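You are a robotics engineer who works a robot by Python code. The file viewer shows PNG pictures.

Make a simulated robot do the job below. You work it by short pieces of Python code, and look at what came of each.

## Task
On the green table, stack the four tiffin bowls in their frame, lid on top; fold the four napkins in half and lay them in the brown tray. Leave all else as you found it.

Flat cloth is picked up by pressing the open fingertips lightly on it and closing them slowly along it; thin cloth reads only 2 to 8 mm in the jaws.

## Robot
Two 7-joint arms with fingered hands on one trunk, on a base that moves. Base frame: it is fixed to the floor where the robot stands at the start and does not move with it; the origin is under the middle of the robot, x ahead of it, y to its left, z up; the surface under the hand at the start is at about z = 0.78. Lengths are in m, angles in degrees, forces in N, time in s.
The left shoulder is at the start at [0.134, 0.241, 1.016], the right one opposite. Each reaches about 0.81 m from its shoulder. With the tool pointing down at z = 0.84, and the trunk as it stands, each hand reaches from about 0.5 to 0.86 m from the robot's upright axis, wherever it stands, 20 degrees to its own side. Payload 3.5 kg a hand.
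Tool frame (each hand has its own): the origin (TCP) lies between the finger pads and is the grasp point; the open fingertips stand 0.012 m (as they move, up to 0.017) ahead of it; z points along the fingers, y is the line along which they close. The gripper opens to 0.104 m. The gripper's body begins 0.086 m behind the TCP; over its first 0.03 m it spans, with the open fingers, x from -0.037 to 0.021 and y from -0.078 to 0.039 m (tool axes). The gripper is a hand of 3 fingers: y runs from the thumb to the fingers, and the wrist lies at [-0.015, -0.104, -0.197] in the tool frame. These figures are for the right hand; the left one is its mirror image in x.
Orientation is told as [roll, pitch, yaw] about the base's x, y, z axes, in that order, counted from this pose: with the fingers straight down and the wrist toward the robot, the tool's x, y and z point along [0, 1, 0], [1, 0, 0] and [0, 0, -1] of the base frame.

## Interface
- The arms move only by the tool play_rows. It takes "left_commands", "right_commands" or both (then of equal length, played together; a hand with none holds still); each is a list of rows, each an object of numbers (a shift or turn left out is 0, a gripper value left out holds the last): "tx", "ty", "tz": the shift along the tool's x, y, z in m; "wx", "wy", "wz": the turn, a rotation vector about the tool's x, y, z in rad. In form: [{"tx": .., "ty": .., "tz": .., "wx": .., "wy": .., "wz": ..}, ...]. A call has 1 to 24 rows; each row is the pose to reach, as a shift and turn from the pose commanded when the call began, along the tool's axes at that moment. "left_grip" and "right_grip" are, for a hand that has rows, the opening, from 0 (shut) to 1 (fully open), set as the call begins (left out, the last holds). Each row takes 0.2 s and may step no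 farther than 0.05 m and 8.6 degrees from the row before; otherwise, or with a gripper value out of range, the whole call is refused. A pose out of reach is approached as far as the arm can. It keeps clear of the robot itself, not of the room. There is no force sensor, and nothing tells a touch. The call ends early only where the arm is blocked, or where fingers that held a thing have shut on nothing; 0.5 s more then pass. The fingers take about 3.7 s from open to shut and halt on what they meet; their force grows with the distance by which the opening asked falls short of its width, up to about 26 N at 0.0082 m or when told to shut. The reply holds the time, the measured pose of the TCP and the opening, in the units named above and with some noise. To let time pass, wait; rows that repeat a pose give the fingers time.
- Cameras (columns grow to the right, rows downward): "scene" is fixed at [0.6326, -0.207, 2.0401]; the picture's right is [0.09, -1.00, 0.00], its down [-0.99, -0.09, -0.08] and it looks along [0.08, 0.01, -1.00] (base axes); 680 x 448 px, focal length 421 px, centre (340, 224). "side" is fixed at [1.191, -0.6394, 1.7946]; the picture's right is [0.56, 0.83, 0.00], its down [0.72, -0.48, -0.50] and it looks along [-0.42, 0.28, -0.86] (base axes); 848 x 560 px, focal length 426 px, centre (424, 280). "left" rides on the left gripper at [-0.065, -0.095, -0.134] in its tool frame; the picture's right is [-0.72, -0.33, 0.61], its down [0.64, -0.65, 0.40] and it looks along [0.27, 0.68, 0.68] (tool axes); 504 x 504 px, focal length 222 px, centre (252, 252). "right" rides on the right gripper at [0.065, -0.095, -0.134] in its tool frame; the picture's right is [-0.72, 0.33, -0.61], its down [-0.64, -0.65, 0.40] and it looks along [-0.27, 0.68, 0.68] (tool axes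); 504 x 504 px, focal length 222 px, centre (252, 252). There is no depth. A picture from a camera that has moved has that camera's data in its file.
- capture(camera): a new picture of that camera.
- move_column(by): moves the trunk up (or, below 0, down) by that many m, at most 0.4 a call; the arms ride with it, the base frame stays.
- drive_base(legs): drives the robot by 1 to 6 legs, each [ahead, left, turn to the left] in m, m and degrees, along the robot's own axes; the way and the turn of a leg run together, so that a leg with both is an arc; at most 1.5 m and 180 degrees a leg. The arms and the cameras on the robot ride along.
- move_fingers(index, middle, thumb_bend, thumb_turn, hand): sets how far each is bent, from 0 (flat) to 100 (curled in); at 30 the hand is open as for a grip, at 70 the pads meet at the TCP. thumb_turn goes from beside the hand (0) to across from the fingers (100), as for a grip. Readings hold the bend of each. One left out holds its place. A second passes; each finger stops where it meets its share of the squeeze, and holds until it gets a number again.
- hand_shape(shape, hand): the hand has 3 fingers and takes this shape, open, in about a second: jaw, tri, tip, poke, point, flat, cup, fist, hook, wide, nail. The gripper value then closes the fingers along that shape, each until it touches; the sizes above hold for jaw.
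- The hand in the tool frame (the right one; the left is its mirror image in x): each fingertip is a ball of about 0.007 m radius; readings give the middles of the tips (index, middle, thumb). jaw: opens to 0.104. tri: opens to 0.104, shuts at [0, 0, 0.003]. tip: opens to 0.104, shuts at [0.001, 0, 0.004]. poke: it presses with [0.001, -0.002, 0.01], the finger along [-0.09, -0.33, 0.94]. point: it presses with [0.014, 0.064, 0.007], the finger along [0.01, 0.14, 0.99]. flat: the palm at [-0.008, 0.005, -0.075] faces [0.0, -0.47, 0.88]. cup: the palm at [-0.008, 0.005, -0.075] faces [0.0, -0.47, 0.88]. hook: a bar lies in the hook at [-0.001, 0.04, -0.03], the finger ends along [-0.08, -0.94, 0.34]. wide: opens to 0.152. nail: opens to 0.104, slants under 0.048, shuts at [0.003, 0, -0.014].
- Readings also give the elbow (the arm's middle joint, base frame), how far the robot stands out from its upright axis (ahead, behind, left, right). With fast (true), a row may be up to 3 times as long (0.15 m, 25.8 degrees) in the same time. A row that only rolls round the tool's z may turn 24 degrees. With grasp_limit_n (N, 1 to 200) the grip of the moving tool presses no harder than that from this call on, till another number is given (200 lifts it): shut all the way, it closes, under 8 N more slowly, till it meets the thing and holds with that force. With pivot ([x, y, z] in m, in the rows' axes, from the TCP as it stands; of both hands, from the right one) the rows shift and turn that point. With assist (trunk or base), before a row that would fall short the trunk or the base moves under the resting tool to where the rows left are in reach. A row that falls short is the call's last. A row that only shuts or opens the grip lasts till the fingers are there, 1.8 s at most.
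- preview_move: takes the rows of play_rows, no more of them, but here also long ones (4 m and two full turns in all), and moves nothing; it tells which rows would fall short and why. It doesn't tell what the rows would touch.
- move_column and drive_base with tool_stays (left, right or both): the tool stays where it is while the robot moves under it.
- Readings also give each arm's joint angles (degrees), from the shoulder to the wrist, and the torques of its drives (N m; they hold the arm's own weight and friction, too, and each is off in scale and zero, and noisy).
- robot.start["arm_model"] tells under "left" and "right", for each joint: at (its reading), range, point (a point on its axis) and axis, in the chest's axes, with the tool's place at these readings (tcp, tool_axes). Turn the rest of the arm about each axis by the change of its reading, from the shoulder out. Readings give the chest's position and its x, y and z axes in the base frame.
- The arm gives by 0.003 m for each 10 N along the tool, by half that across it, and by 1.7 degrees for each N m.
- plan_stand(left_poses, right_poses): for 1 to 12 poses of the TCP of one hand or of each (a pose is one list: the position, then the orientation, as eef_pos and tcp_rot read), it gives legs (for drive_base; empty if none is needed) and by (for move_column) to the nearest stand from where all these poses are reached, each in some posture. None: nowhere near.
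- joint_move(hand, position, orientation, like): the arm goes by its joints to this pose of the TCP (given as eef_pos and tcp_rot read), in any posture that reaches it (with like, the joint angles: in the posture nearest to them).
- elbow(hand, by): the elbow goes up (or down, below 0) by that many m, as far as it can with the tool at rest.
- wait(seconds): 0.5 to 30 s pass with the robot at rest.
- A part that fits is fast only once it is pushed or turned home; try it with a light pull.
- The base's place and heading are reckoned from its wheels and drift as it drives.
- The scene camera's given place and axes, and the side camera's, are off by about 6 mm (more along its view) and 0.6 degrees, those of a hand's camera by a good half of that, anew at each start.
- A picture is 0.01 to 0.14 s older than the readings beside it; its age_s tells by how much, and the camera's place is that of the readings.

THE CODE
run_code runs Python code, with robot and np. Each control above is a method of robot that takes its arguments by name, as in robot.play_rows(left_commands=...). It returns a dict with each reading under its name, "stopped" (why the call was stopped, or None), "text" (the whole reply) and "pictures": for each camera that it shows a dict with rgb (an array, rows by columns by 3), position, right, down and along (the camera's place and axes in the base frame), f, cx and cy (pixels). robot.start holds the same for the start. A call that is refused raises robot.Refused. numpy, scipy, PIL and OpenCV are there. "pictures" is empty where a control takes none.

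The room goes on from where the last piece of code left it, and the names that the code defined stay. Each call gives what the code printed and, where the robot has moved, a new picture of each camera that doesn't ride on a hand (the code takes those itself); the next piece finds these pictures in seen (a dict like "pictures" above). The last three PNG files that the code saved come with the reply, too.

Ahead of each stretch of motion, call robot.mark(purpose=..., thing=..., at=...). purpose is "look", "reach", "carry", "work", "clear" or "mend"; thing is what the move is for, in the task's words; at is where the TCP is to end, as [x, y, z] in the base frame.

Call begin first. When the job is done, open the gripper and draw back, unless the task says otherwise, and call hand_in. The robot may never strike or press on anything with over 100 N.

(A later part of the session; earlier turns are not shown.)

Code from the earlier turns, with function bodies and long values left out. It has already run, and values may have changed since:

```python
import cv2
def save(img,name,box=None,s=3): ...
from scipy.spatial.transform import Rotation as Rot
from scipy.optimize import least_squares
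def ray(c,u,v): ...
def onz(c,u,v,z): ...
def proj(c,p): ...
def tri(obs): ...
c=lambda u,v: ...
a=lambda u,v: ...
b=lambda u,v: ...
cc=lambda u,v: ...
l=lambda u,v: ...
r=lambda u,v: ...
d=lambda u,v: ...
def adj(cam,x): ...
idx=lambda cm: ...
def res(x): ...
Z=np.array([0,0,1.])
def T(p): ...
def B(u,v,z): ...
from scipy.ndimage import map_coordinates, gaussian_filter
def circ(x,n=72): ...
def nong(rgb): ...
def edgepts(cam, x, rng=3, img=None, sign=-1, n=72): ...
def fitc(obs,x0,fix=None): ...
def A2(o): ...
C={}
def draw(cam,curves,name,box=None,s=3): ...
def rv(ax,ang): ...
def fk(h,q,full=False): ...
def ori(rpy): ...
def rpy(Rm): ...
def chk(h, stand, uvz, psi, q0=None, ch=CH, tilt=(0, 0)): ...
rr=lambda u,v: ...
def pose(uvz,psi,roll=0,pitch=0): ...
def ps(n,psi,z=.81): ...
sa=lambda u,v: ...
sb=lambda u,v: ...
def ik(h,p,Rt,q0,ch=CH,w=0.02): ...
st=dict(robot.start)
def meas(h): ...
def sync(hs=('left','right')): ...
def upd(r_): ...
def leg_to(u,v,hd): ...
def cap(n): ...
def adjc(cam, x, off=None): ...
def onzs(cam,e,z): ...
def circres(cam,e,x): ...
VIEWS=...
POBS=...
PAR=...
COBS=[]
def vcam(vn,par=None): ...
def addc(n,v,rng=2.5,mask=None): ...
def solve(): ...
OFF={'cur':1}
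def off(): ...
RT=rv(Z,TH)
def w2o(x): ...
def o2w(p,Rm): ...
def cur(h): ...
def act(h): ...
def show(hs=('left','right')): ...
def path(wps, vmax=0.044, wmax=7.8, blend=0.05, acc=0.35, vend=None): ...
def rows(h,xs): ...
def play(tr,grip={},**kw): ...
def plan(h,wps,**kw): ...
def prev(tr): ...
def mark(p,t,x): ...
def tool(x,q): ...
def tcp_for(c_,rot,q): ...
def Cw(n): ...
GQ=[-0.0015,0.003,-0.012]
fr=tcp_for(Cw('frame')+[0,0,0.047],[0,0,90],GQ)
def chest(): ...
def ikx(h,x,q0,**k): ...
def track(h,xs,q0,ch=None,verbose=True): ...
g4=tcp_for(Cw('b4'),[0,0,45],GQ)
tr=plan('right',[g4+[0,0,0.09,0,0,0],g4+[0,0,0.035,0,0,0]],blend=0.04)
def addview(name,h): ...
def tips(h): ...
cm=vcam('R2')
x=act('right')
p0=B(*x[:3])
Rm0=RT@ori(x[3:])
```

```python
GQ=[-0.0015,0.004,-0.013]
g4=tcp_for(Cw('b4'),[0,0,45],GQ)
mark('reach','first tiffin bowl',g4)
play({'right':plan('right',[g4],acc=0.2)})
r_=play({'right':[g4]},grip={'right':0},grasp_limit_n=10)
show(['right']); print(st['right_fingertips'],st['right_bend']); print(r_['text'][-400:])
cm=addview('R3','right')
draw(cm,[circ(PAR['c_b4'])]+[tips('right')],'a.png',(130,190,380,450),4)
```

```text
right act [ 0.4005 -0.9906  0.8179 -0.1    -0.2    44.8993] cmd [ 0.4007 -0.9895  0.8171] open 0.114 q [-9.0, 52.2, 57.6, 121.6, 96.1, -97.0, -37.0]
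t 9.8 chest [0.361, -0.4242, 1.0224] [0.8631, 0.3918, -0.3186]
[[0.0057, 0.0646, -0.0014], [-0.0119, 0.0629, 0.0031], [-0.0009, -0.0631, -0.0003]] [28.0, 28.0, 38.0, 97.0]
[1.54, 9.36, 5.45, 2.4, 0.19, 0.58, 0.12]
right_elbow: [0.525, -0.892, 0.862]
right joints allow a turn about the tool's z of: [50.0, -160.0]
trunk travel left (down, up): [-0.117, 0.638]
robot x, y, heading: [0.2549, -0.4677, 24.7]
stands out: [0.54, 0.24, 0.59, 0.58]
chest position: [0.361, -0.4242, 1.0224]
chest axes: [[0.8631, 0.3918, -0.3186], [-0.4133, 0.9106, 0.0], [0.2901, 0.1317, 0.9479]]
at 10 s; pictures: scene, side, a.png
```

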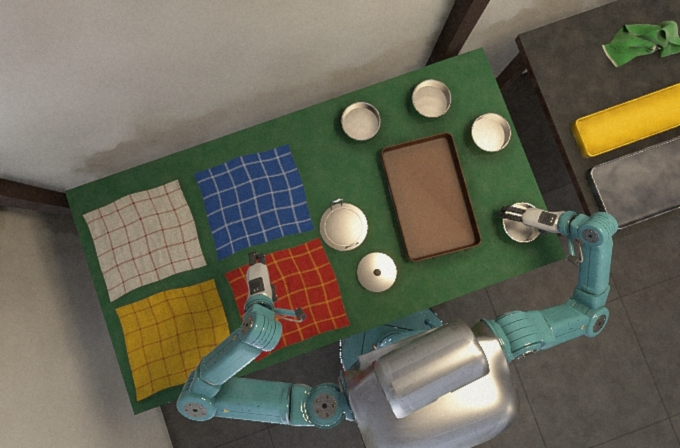

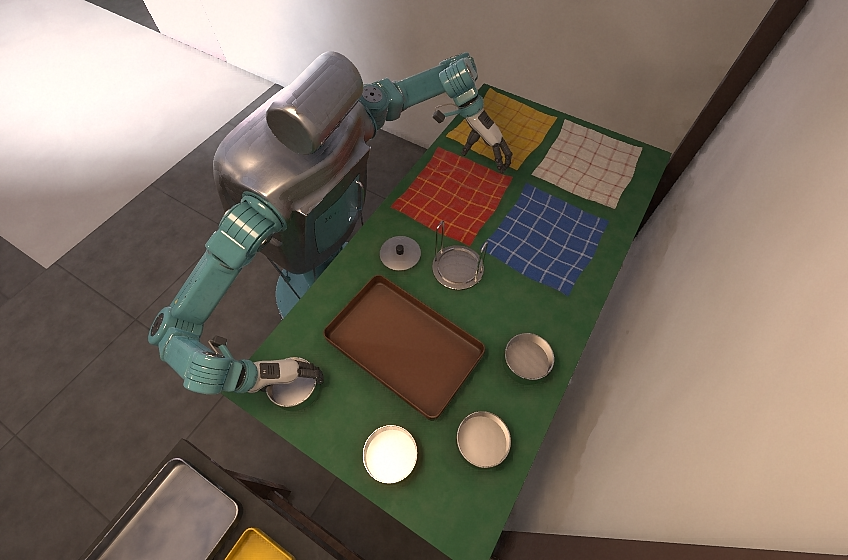

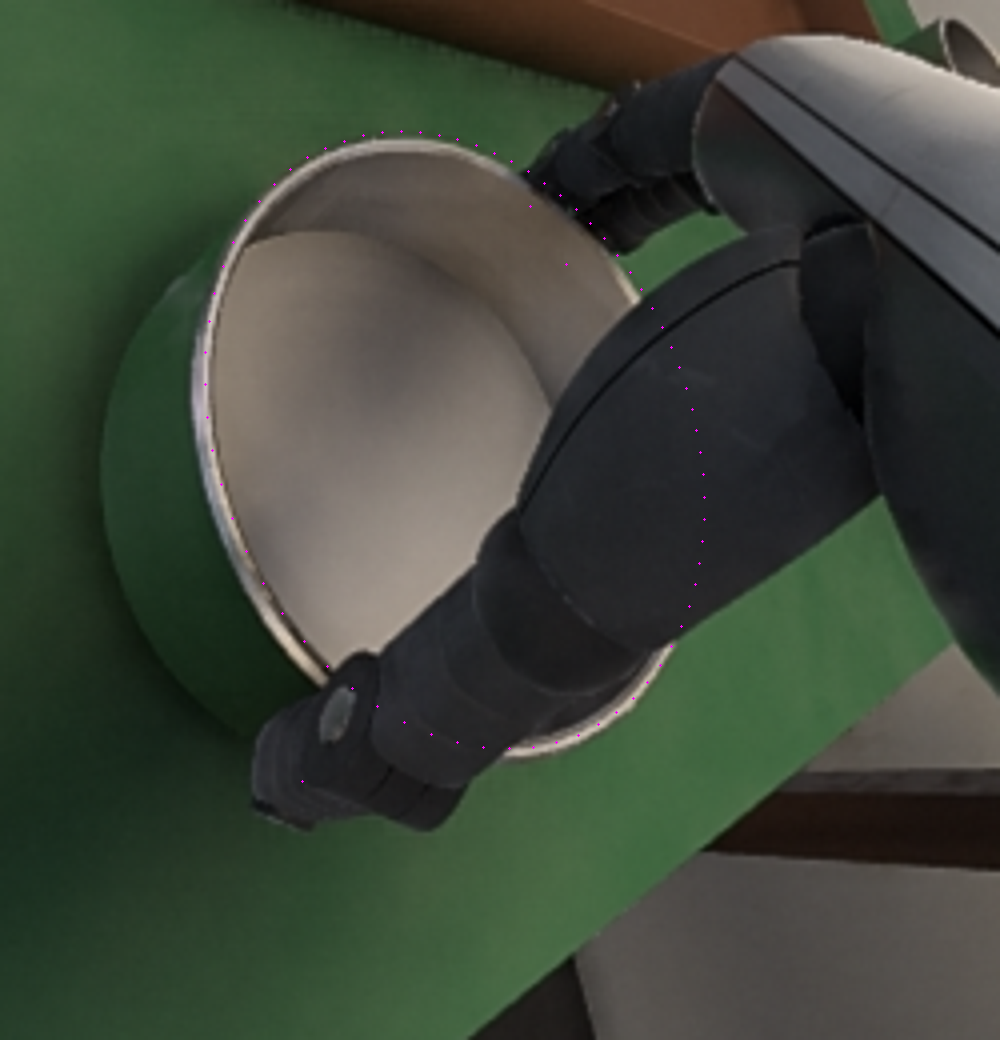

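```python
frc=Cw('frame')
mark('carry','first tiffin bowl',frc+[0,0,0.035])
play({'right':plan('right',[g4+[0.01,0.005,0.06,0,0,0]])}); show(['right']); print(st['right_fingertips'],st['right_bend'])
def circ3(x,rad,n=90):
    t=np.linspace(0,2*np.pi,n,endpoint=False); Rm=Rot.from_rotvec([x[3],x[4],0]).as_matrix()
    return x[:3]+(np.stack([rad*np.cos(t),rad*np.sin(t),0*t],1))@Rm.T
def edges3(cam,pts3,rng,ok=None,ch=0):
    im=gaussian_filter(cam['rgb'][...,ch].astype(float),0.5); q=proj(cam,pts3)
    tng=np.roll(q,-1,0)-np.roll(q,1,0); nn=np.stack([tng[:,1],-tng[:,0]],1); nn/=np.linalg.norm(nn,axis=1)[:,None]
    if ((q-q.mean(0))*nn).sum()<0: nn=-nn
    s=np.arange(-rng,rng+.01,0.1); out=[]; H,Wd=im.shape
    for p,m in zip(q,nn):
        if not(4<p[0]<Wd-4 and 4<p[1]<H-4) or (ok and not ok(*p)): continue
        pr=map_coordinates(im,[p[1]+s*m[1]-.5,p[0]+s*m[0]-.5],order=3,prefilter=False)
        g=-np.gradient(pr)*10; i=np.argmax(g)
        if 0<i<len(s)-1 and g[i]>12: out.append(p+s[i]*m)
    return np.array(out)
def res3(cam,e,x,rad):
    q=proj(cam,circ3(x,rad,360)); i=np.argmin(((e[:,None]-q[None])**2).sum(2),1)
    tg=q[(i+1)%360]-q[i-1]; tg/=np.linalg.norm(tg,axis=1)[:,None]; dd=e-q[i]
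    return dd[:,0]*tg[:,1]-dd[:,1]*tg[:,0]
HM=np.zeros((504,504),np.uint8)
cv2.fillPoly(HM,[np.array([[190,372],[215,348],[245,322],[256,295],[275,268],[310,248],[300,215],[320,195],[504,240],[504,504],[430,504],[430,405],[345,335],[300,352],[250,388],[235,402],[195,402]])],1)
okR=lambda u,v:HM[int(v),int(u)]==0
def fit3(cams,x0,rad=0.058,rngs=(5,3,2),tiltsd=0.1):
    x=np.array(x0,float)
    for rng in rngs:
        ob=[(cm,edges3(cm,circ3(x,rad),rng if cm['f']<300 else min(rng,2),ok)) for cm,ok in cams]; ob=[o for o in ob if len(o[1])>4]
        xs=x.copy()
        f=lambda dx:np.concatenate([res3(cm,e,xs+dx*[.001,.001,.001,.01,.01],rad)/0.3 for cm,e in ob]+[(xs+dx*[.001,.001,.001,.01,.01]-x0)/[.01,.01,.01,tiltsd,tiltsd]])
        s=least_squares(f,np.zeros(5),loss='cauchy',diff_step=None); x=xs+s.x*[.001,.001,.001,.01,.01]
    return x,[(len(e),round(float(np.median(np.abs(res3(cm,e,x,rad)))),2)) for cm,e in ob]
def inhand(x3,h='right'):
    x=act(h); Rm=ori(x[3:]); n=T(Rot.from_rotvec([x3[3],x3[4],0]).apply(Z))
    return Rm.T@(T(x3[:3])-x[:3]),Rm.T@n
def fixed(n): return adjc(cap(n),PAR[n])
def hand(n): return adjc(cap(n),PAR[n],off())
cm=hand('right')
x3,q_=fit3([(cm,okR)],np.r_[B(*tool(act('right'),[-0.001,0.001,-0.012])),0,0]); print(inhand(x3),q_,np.degrees(x3[3:]))
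draw(cm,[circ3(x3,.058)],'a.png',(130,190,380,450),4)
```

```text
right act [ 0.4105 -0.9851  0.8771 -0.1     0.     44.8993] cmd [ 0.4107 -0.9845  0.8771] open 0.1136 q [-5.0, 61.0, 60.3, 120.3, 102.5, -99.6, -29.1]
t 11.1 chest [0.3613, -0.4241, 1.0224] [0.863, 0.3918, -0.3189]
[[0.006, 0.0658, -0.0008], [-0.0119, 0.0629, 0.0031], [0.0012, -0.0612, 0.0003]] [27.0, 28.0, 38.0, 97.0]
(array([-0.0012,  0.004 , -0.0105]), array([-0.0183, -0.0085, -0.9998])) [(54, 0.19)] [0.7891 0.7205]
at 11 s; pictures: scene, side, a.png
```

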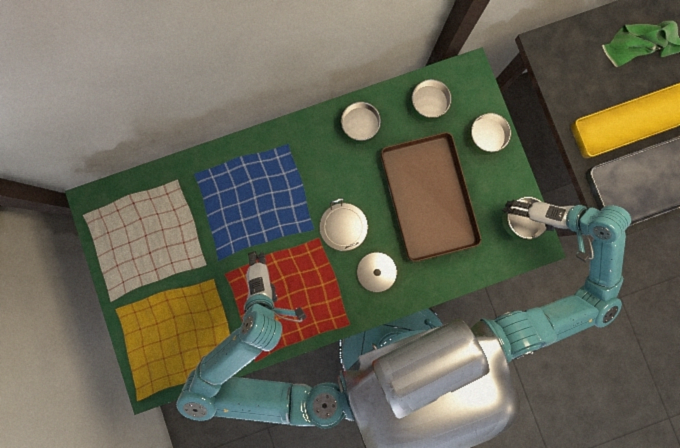

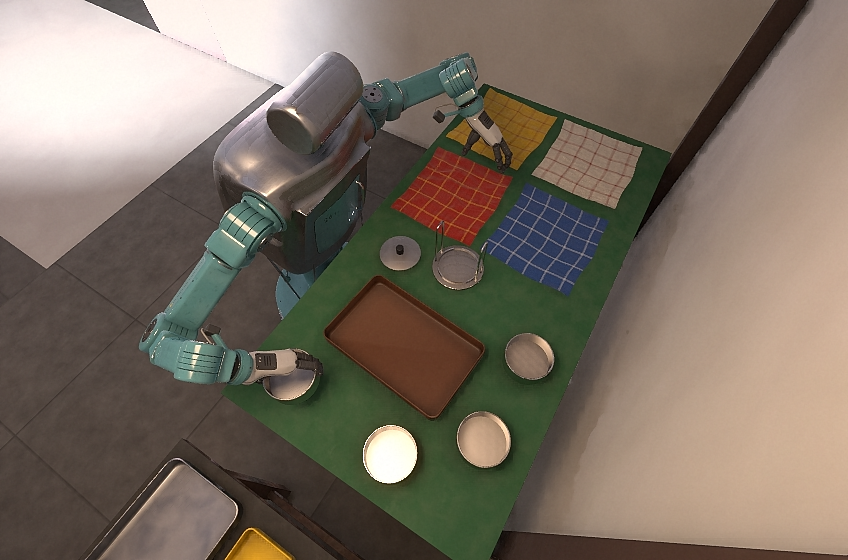

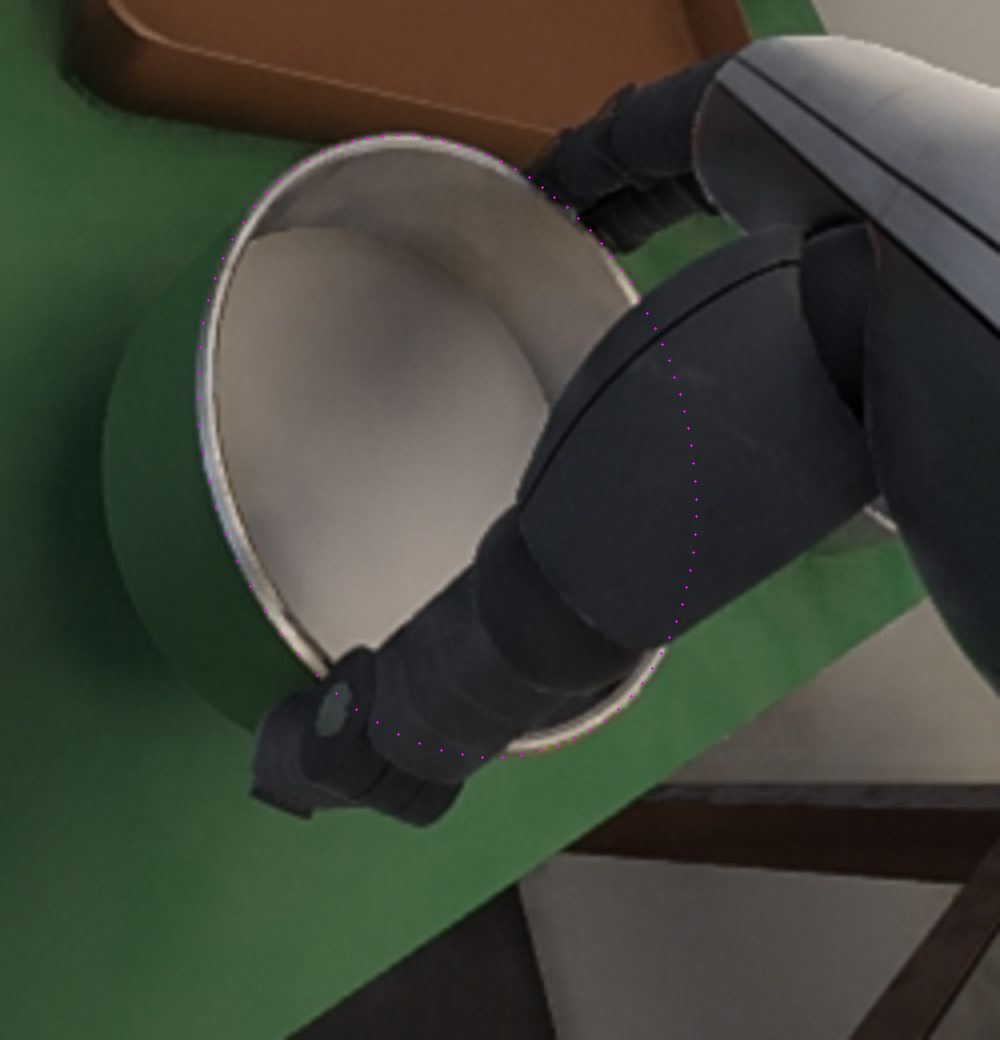

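```python
hq=inhand(x3)[0]
top=tcp_for([frc[0],frc[1],1.003],[0,0,90],hq)
tr=plan('right',[[0.55,-0.88,0.925,0,0,62],top+[0,-0.12,0.005,0,0,-4],top],blend=[.1,.07])
r_=prev({'right':tr})
if 'every row' in r_['text']:
    play({'right':tr}); show(['right']); print(st['right_fingertips'],st['right_bend'])
    cm=addview('R4','right'); cS=fixed('scene'); cD=fixed('side'); cL=hand('left')
    x3,q_=fit3([(cm,okR)],np.r_[B(*tool(act('right'),hq)),0,0]); print(inhand(x3),q_,np.degrees(x3[3:]),T(x3[:3]))
    cs=[circ3(x3,.058),circ(PAR['c_frame'])]
    draw(cm,cs,'a.png',None,2); draw(cD,cs,'b.png',(400,170,520,300),8); draw(cS,cs,'c.png',(300,180,400,270),10)
```

```text
16 rows; every row is in reach
right fingertips at the last pose, as now bent (base frame): [[0.689, -0.151, 0.993], [0.706, -0.146, 0.989], [0.746, -0.264, 0.992]]
right act [ 0.5688 -0.5001  0.9915  0.2    -0.1    89.6993] cmd [ 0.5679 -0.4997  0.9925] open 0.1148 q [107.2, 7.4, -52.3, 78.8, 93.2, -91.4, -17.6]
t 15.4 chest [0.361, -0.4241, 1.0231] [0.8633, 0.3919, -0.318]
[[0.0058, 0.0649, -0.0008], [-0.0119, 0.0629, 0.0031], [-0.0003, -0.0613, -0.0005]] [28.0, 28.0, 38.0, 97.0]
(array([-0.0015,  0.0026, -0.0113]), array([-0.0026,  0.0147, -0.9999])) [(50, 0.1)] [-0.8198  0.0097] [ 0.5703 -0.4975  1.0028]
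at 15 s; pictures: scene, side, a.png, b.png, c.png
```

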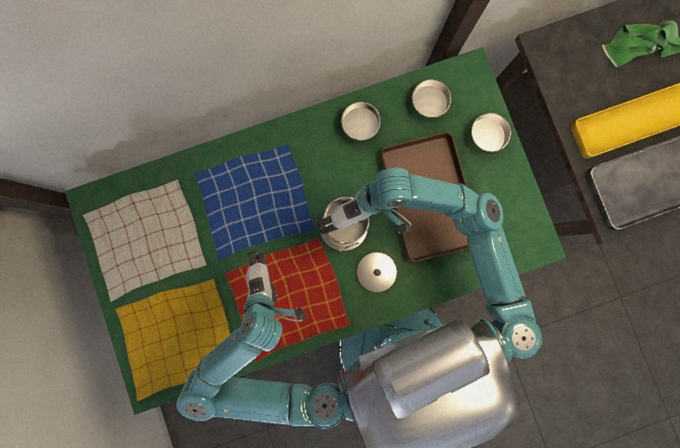

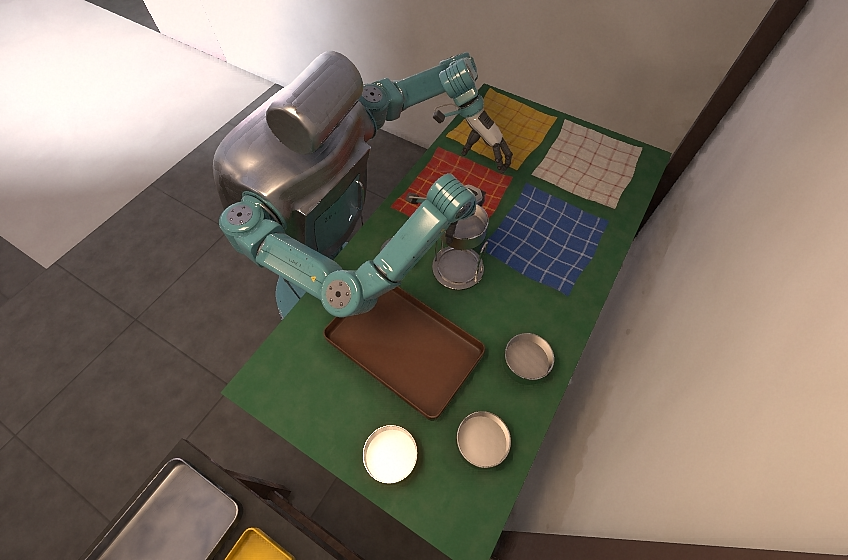

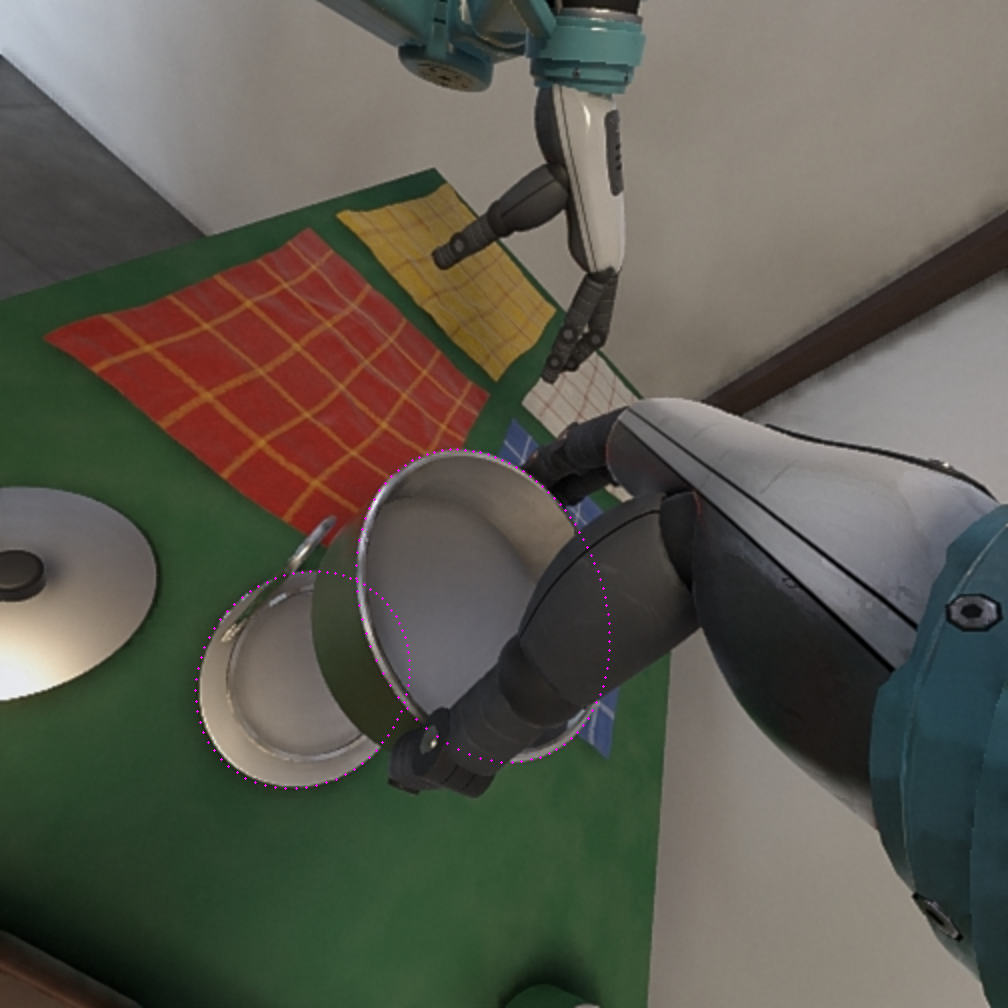

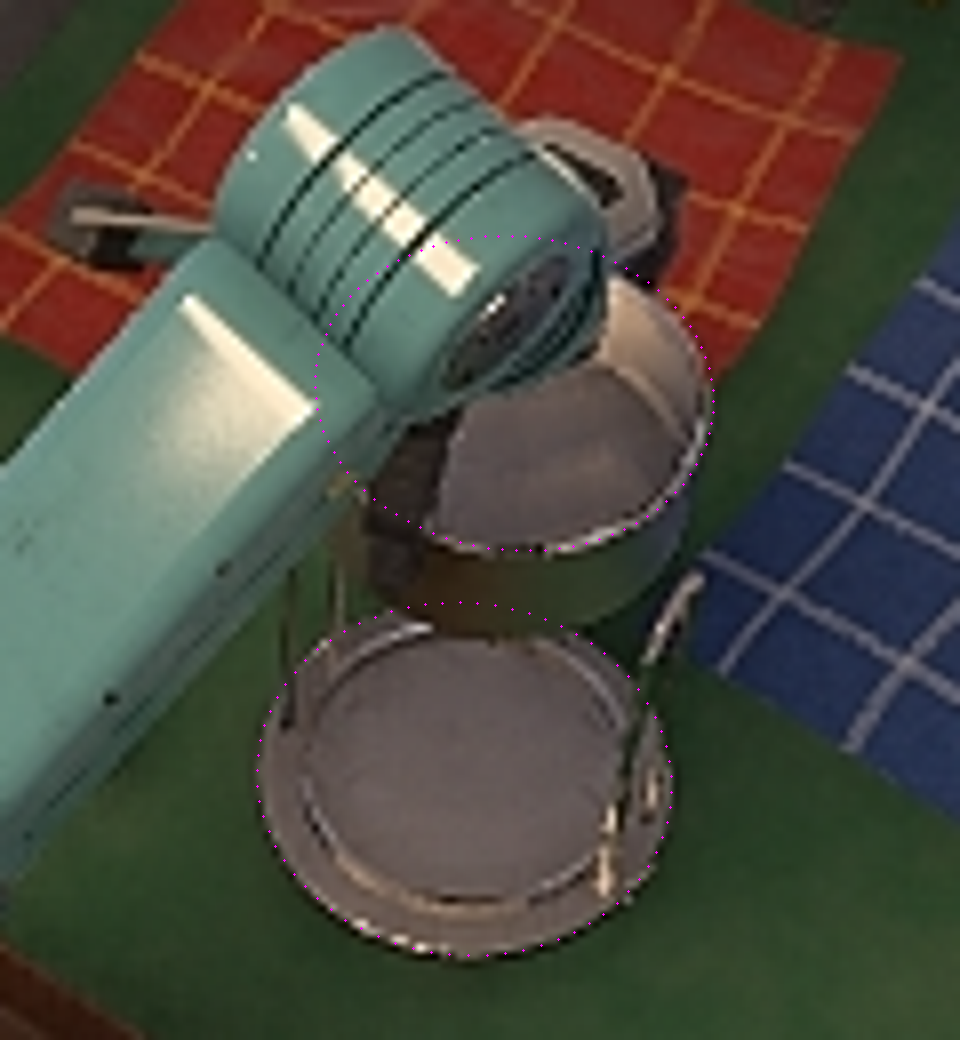

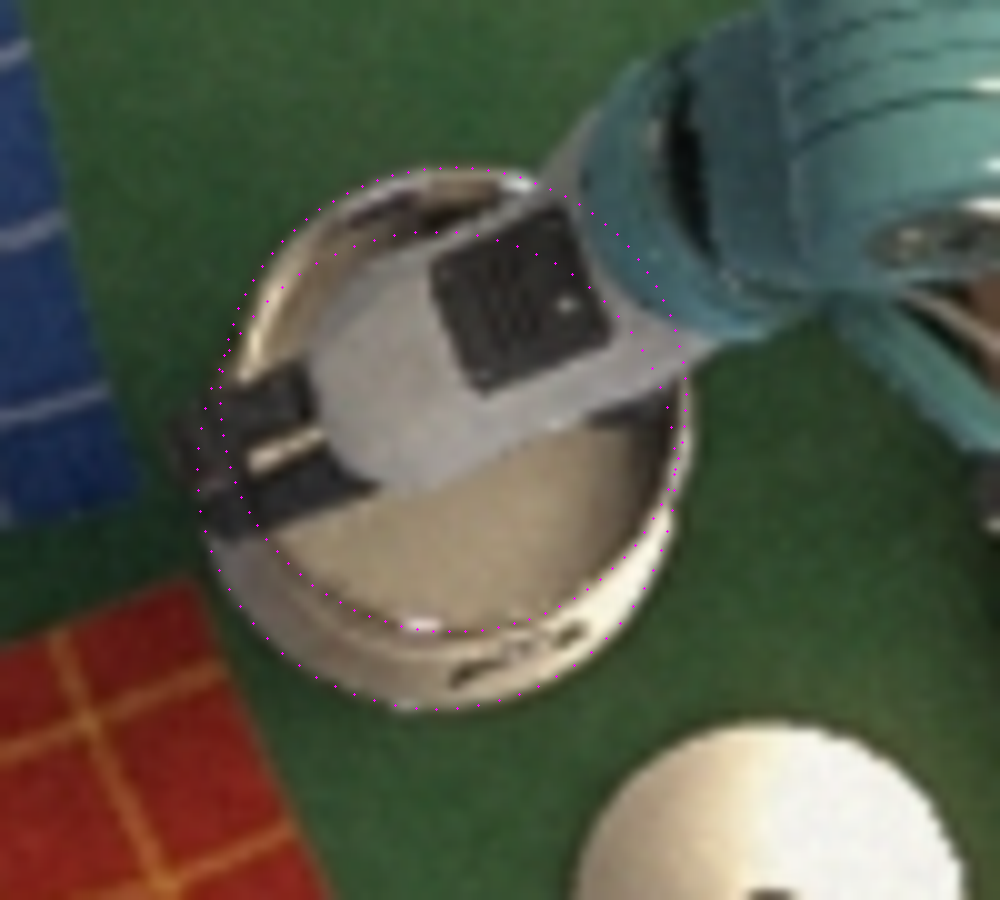

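```python
addc('frame','R4',2.5,mask=lambda u,v:(u<150 and v>315) or v>375); addc('lid','R4',3)
POBS+=[('red_nr','R4',44/2,338/2),('red_nl','R4',308/2,228/2),('red_fl','R4',490/2,394/2),('yel_nr','R4',335/2,214/2),('yel_fr','R4',498/2,381/2),('blue_fr','R4',609/2,757/2),('tab_nl','R4',436/2,168/2)]
VIEWS['S4']=(cap('scene'),'scene',None); VIEWS['D4']=(cap('side'),'side',None); VIEWS['L4']=(cap('left'),'left',1)
PAR['c_h1']=np.r_[x3[:3],0.058]
addc('h1','R4',2,mask=okR)
addc('h1','S4',2,mask=lambda u,v:(v<215 and u<350) or (u>362 and v>220))
addc('h1','D4',2,mask=lambda u,v:(u>478 and v>208) or (v>236 and u>455))
print(solve(),PAR['o1'])
for k in('scene','side','left','right'): print(k,PAR[k][:3],np.degrees(PAR[k][3:]))
print('zt',PAR['zt'])
for n in list(C)+['h1']: print(n,Cw(n),PAR['c_'+n][3])
print([(n,v,len(e),round(float(np.median(np.abs(circres(vcam(v),e,PAR['c_'+n])))),2)) for n,v,e in COBS[12:]])
cm=vcam('R4'); cS=vcam('S4'); cD=vcam('D4')
x3,q_=fit3([(cm,okR)],np.r_[PAR['c_h1'][:3],0,0]); print(inhand(x3),q_,np.degrees(x3[3:]),T(x3[:3]))
frc=Cw('frame')
def wire(fc,z=0.937):
    o=[]
    for su in(-1,1):
        for sv in(-1,1): o+=[B(fc[0]+su*.063,fc[1]+sv*.0163,zz) for zz in np.linspace(fc[2],z-.005,14)]
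    return np.array(o)
cs=[circ(PAR['c_h1']),circ(PAR['c_frame']),wire(frc)]
draw(cm,cs,'a.png',(80,200,320,420),5); draw(vcam('L4'),cs,'b.png',(304,0,504,252),4); draw(cS,cs,'c.png',(300,180,400,270),10)
```

```text
561.4011085437282 [ 0.004  -0.0092  0.0012]
scene [-0.0073  0.0009 -0.0079] [ 0.0764  0.3793 -0.0559]
side [ 0.0025 -0.0038  0.0026] [-0.3254 -0.1287  0.029 ]
left [0.0022 0.0012 0.0027] [ 0.0173  0.1576 -0.0887]
right [ 0.002  -0.0011 -0.0001] [0.1285 0.1225 0.1923]
zt [0.7814]
b1 [ 0.8454 -0.6488  0.8289] 0.058140557062623804
b2 [ 0.8391 -0.8713  0.8289] 0.058065849890232946
b3 [ 0.6835 -1.0009  0.829 ] 0.058054538600365704
b4 [ 0.4048 -0.9881  0.829 ] 0.05784301127764167
frame [ 0.57   -0.4948  0.785 ] 0.07190321068652512
lid [ 0.4088 -0.542   0.7898] 0.05828917156209308
h1 [ 0.5708 -0.4983  1.002 ] 0.05795611344327204
[('frame', 'R0', 72, 0.2), ('lid', 'R0', 72, 0.06), ('b1', 'R0', 59, 0.65), ('frame', 'L1', 45, 0.09), ('b2', 'R1', 63, 0.28), ('b3', 'R1', 72, 0.17), ('b4', 'R1', 19, 0.12), ('b4', 'R2', 40, 0.24), ('frame', 'R2', 61, 0.4), ('lid', 'R2', 54, 0.08), ('frame', 'R4', 30, 0.1), ('lid', 'R4', 37, 0.06), ('h1', 'R4', 43, 0.19), ('h1', 'S4', 23, 0.16), ('h1', 'D4', 30, 0.15)]
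(array([-0.0011,  0.0024, -0.0109]), array([-0.0022,  0.0137, -0.9999])) [(50, 0.1)] [-0.7591  0.0158] [ 0.5705 -0.4985  1.0024]
at 15 s; pictures: a.png, b.png, c.png
```

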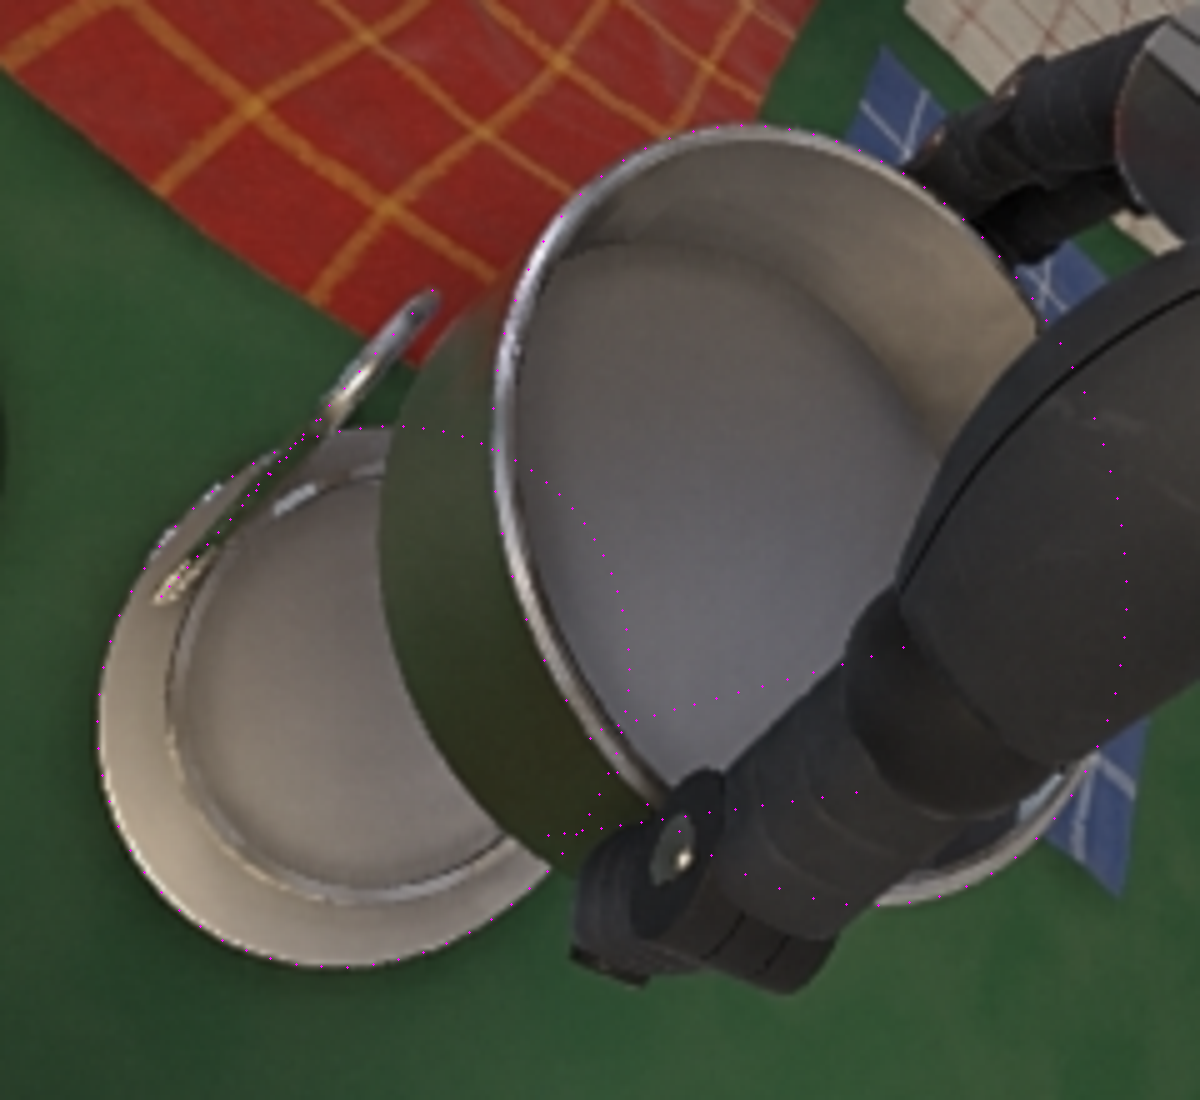

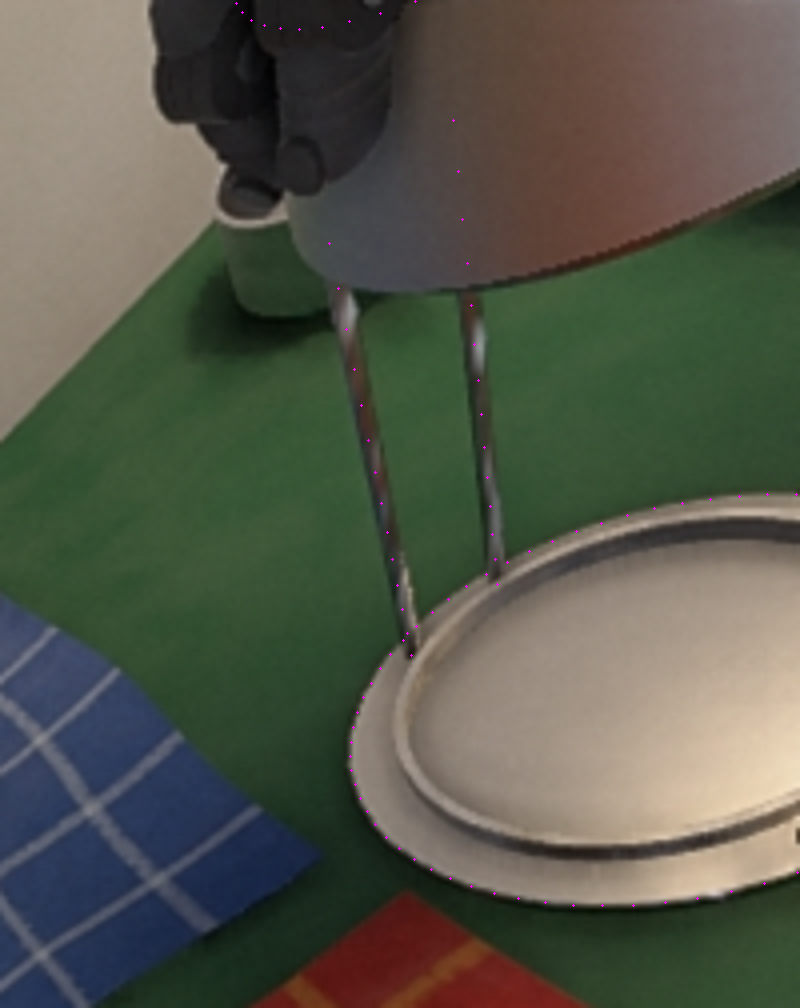

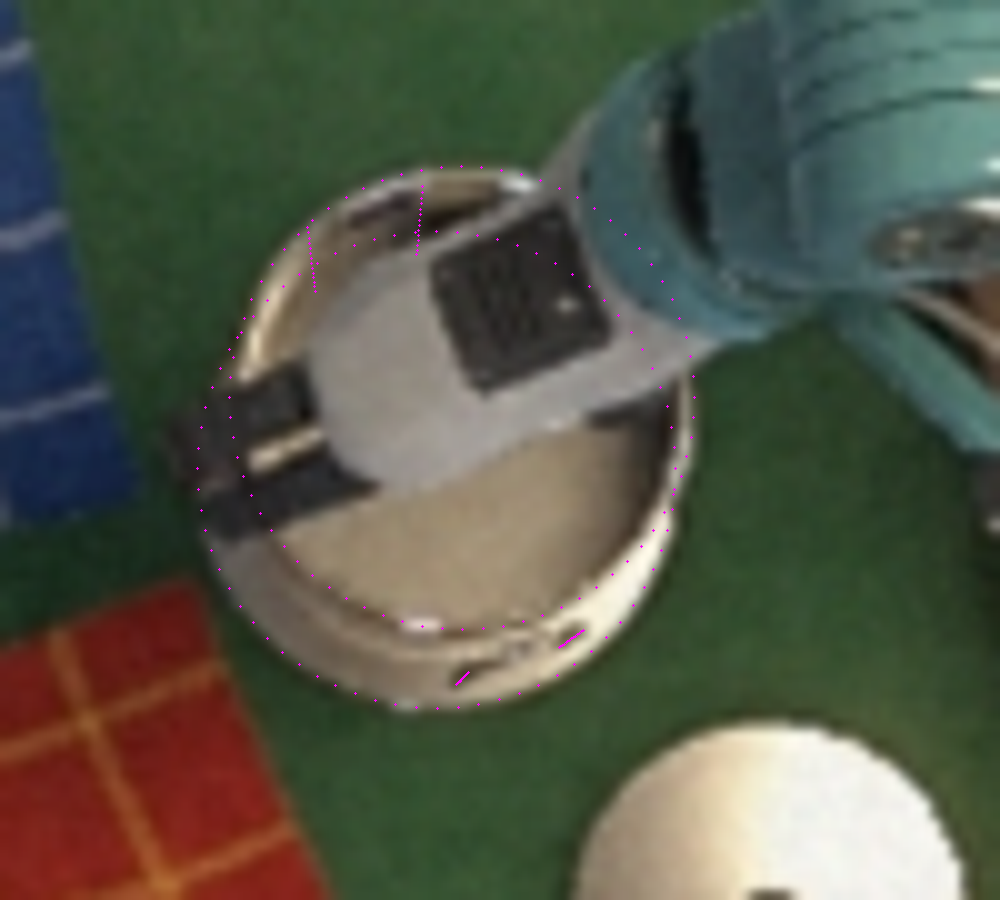

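```python
hq=inhand(x3)[0]+[0,-0.0005,0]
a1=tcp_for([frc[0]-0.0004,frc[1],0.992],[0,0,90],hq); a2=tcp_for([frc[0]-0.0002,frc[1],0.846],[0,0,90],hq)
play({'right':plan('right',[a1,a2],vmax=0.02,blend=0.005,acc=0.25)}); show(['right']); print(st['right_fingertips'],st['right_bend'])
def chk_held(zf=None):
    global x3
    cm=hand('right'); cL=hand('left')
    x3,q_=fit3([(cm,okR)],np.r_[B(*tool(act('right'),hq)),0,0]); print('in hand',inhand(x3),q_,'tilt',np.degrees(x3[3:]),'rim',T(x3[:3]))
    cs=[circ3(x3,.058),circ(PAR['c_frame']),wire(frc)]
    draw(cm,cs,'a.png',(80,200,320,420),4); draw(cL,cs,'b.png',(304,0,504,252),4)
chk_held()
```

```text
right act [ 0.569  -0.4976  0.8342  0.1    -0.2    90.1668] cmd [ 0.5687 -0.4968  0.8351] open 0.1155 q [89.3, 12.7, -60.4, 88.7, 83.2, -78.9, -22.0]
t 18.1 chest [0.3612, -0.424, 1.0225] [0.8631, 0.3918, -0.3187]
[[0.0057, 0.0643, -0.0012], [-0.0095, 0.0621, 0.0023], [0.0009, -0.0622, -0.0011]] [29.0, 28.0, 38.0, 97.0]
in hand (array([-0.0012,  0.0029, -0.0104]), array([-0.0224,  0.0083, -0.9997])) [(35, 0.13)] tilt [-0.8325  1.1415] rim [ 0.5702 -0.4948  0.8446]
at 18 s; pictures: scene, side, a.png, b.png
```

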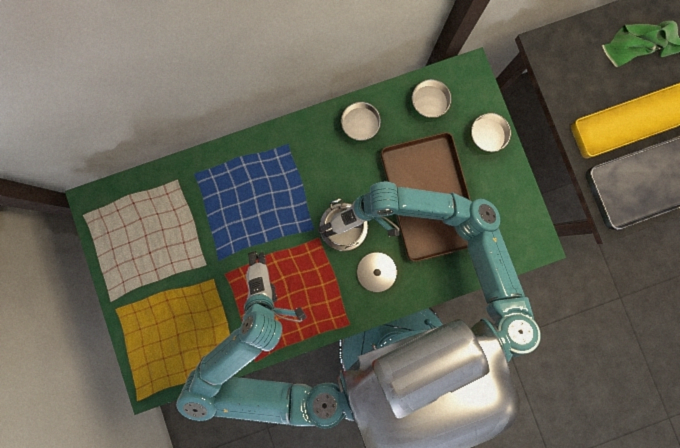

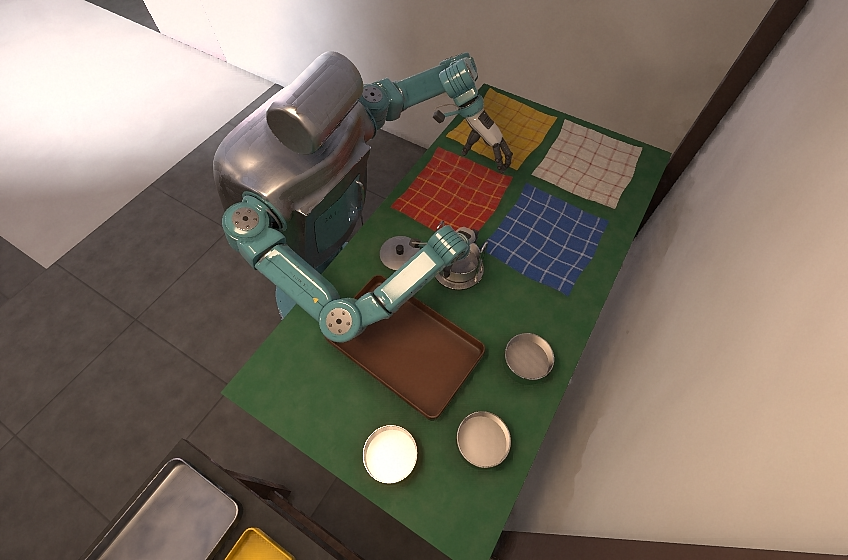

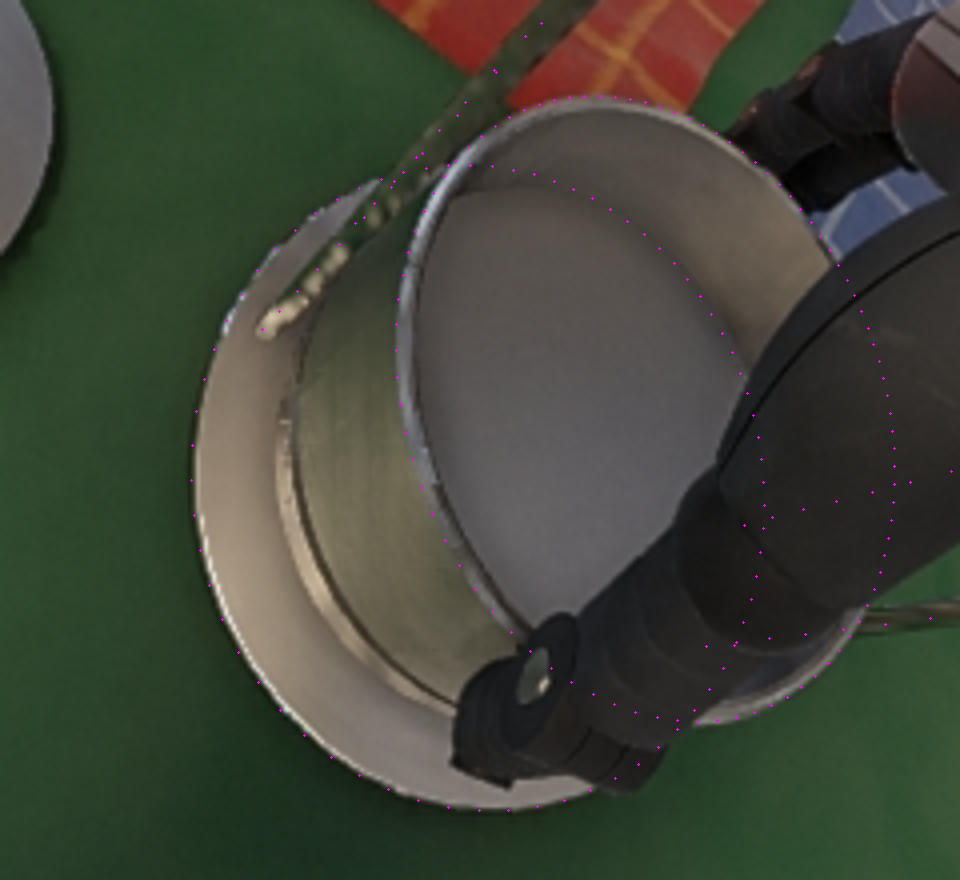

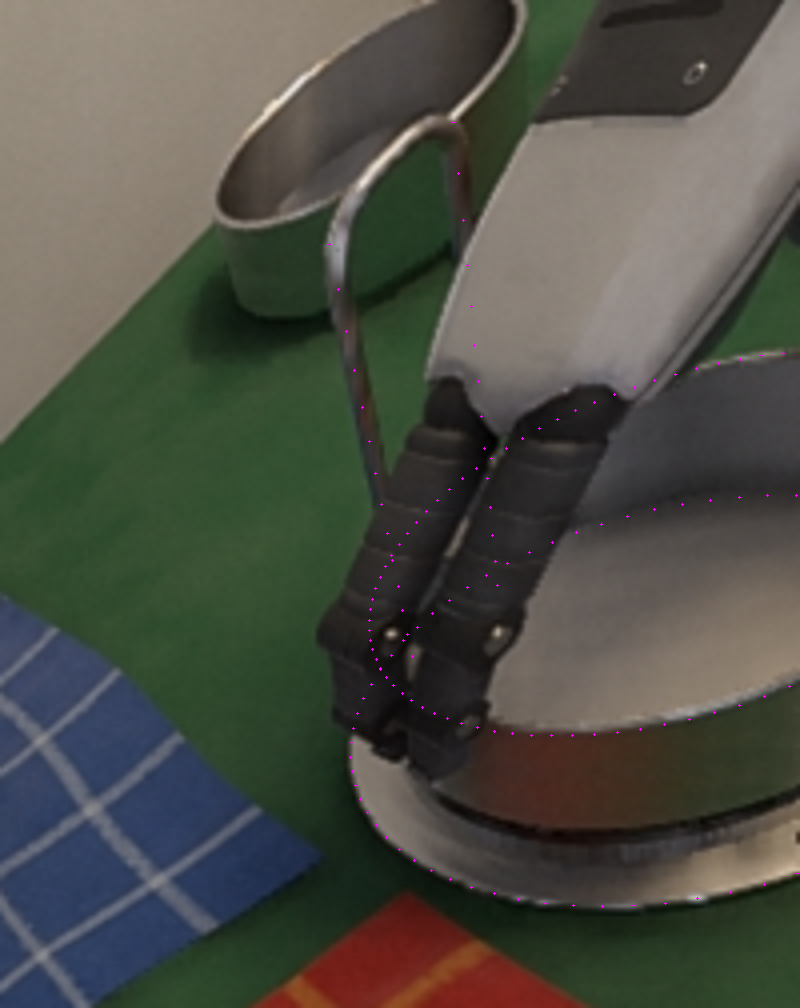

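```python
a3=cur('right')+[0.0003,0,-0.012,0,0,0]
play({'right':plan('right',[a3],vmax=0.005)}); show(['right']); print(st['right_fingertips'],st['right_bend'],st['right_joint torques'])
chk_held()
```

```text
right act [ 0.5692 -0.4972  0.8256 -0.     -0.3    90.0668] cmd [ 0.569  -0.4968  0.8231] open 0.1159 q [88.3, 12.8, -60.8, 88.7, 82.5, -78.1, -22.6]
t 19.6 chest [0.3608, -0.4242, 1.0227] [0.8632, 0.3919, -0.3182]
[[0.0057, 0.0643, -0.0012], [-0.0106, 0.0622, 0.0034], [-0.0003, -0.0617, -0.001]] [29.0, 28.0, 38.0, 97.0] [8.45, -1.49, 5.56, 2.22, -0.13, -0.02, 0.09]
in hand (array([-0.001 ,  0.0035, -0.0114]), array([ 0.0163,  0.0178, -0.9997])) [(33, 0.11)] tilt [-0.2602 -1.1512] rim [ 0.5702 -0.4937  0.837 ]
at 20 s; pictures: scene, side, a.png, b.png
```

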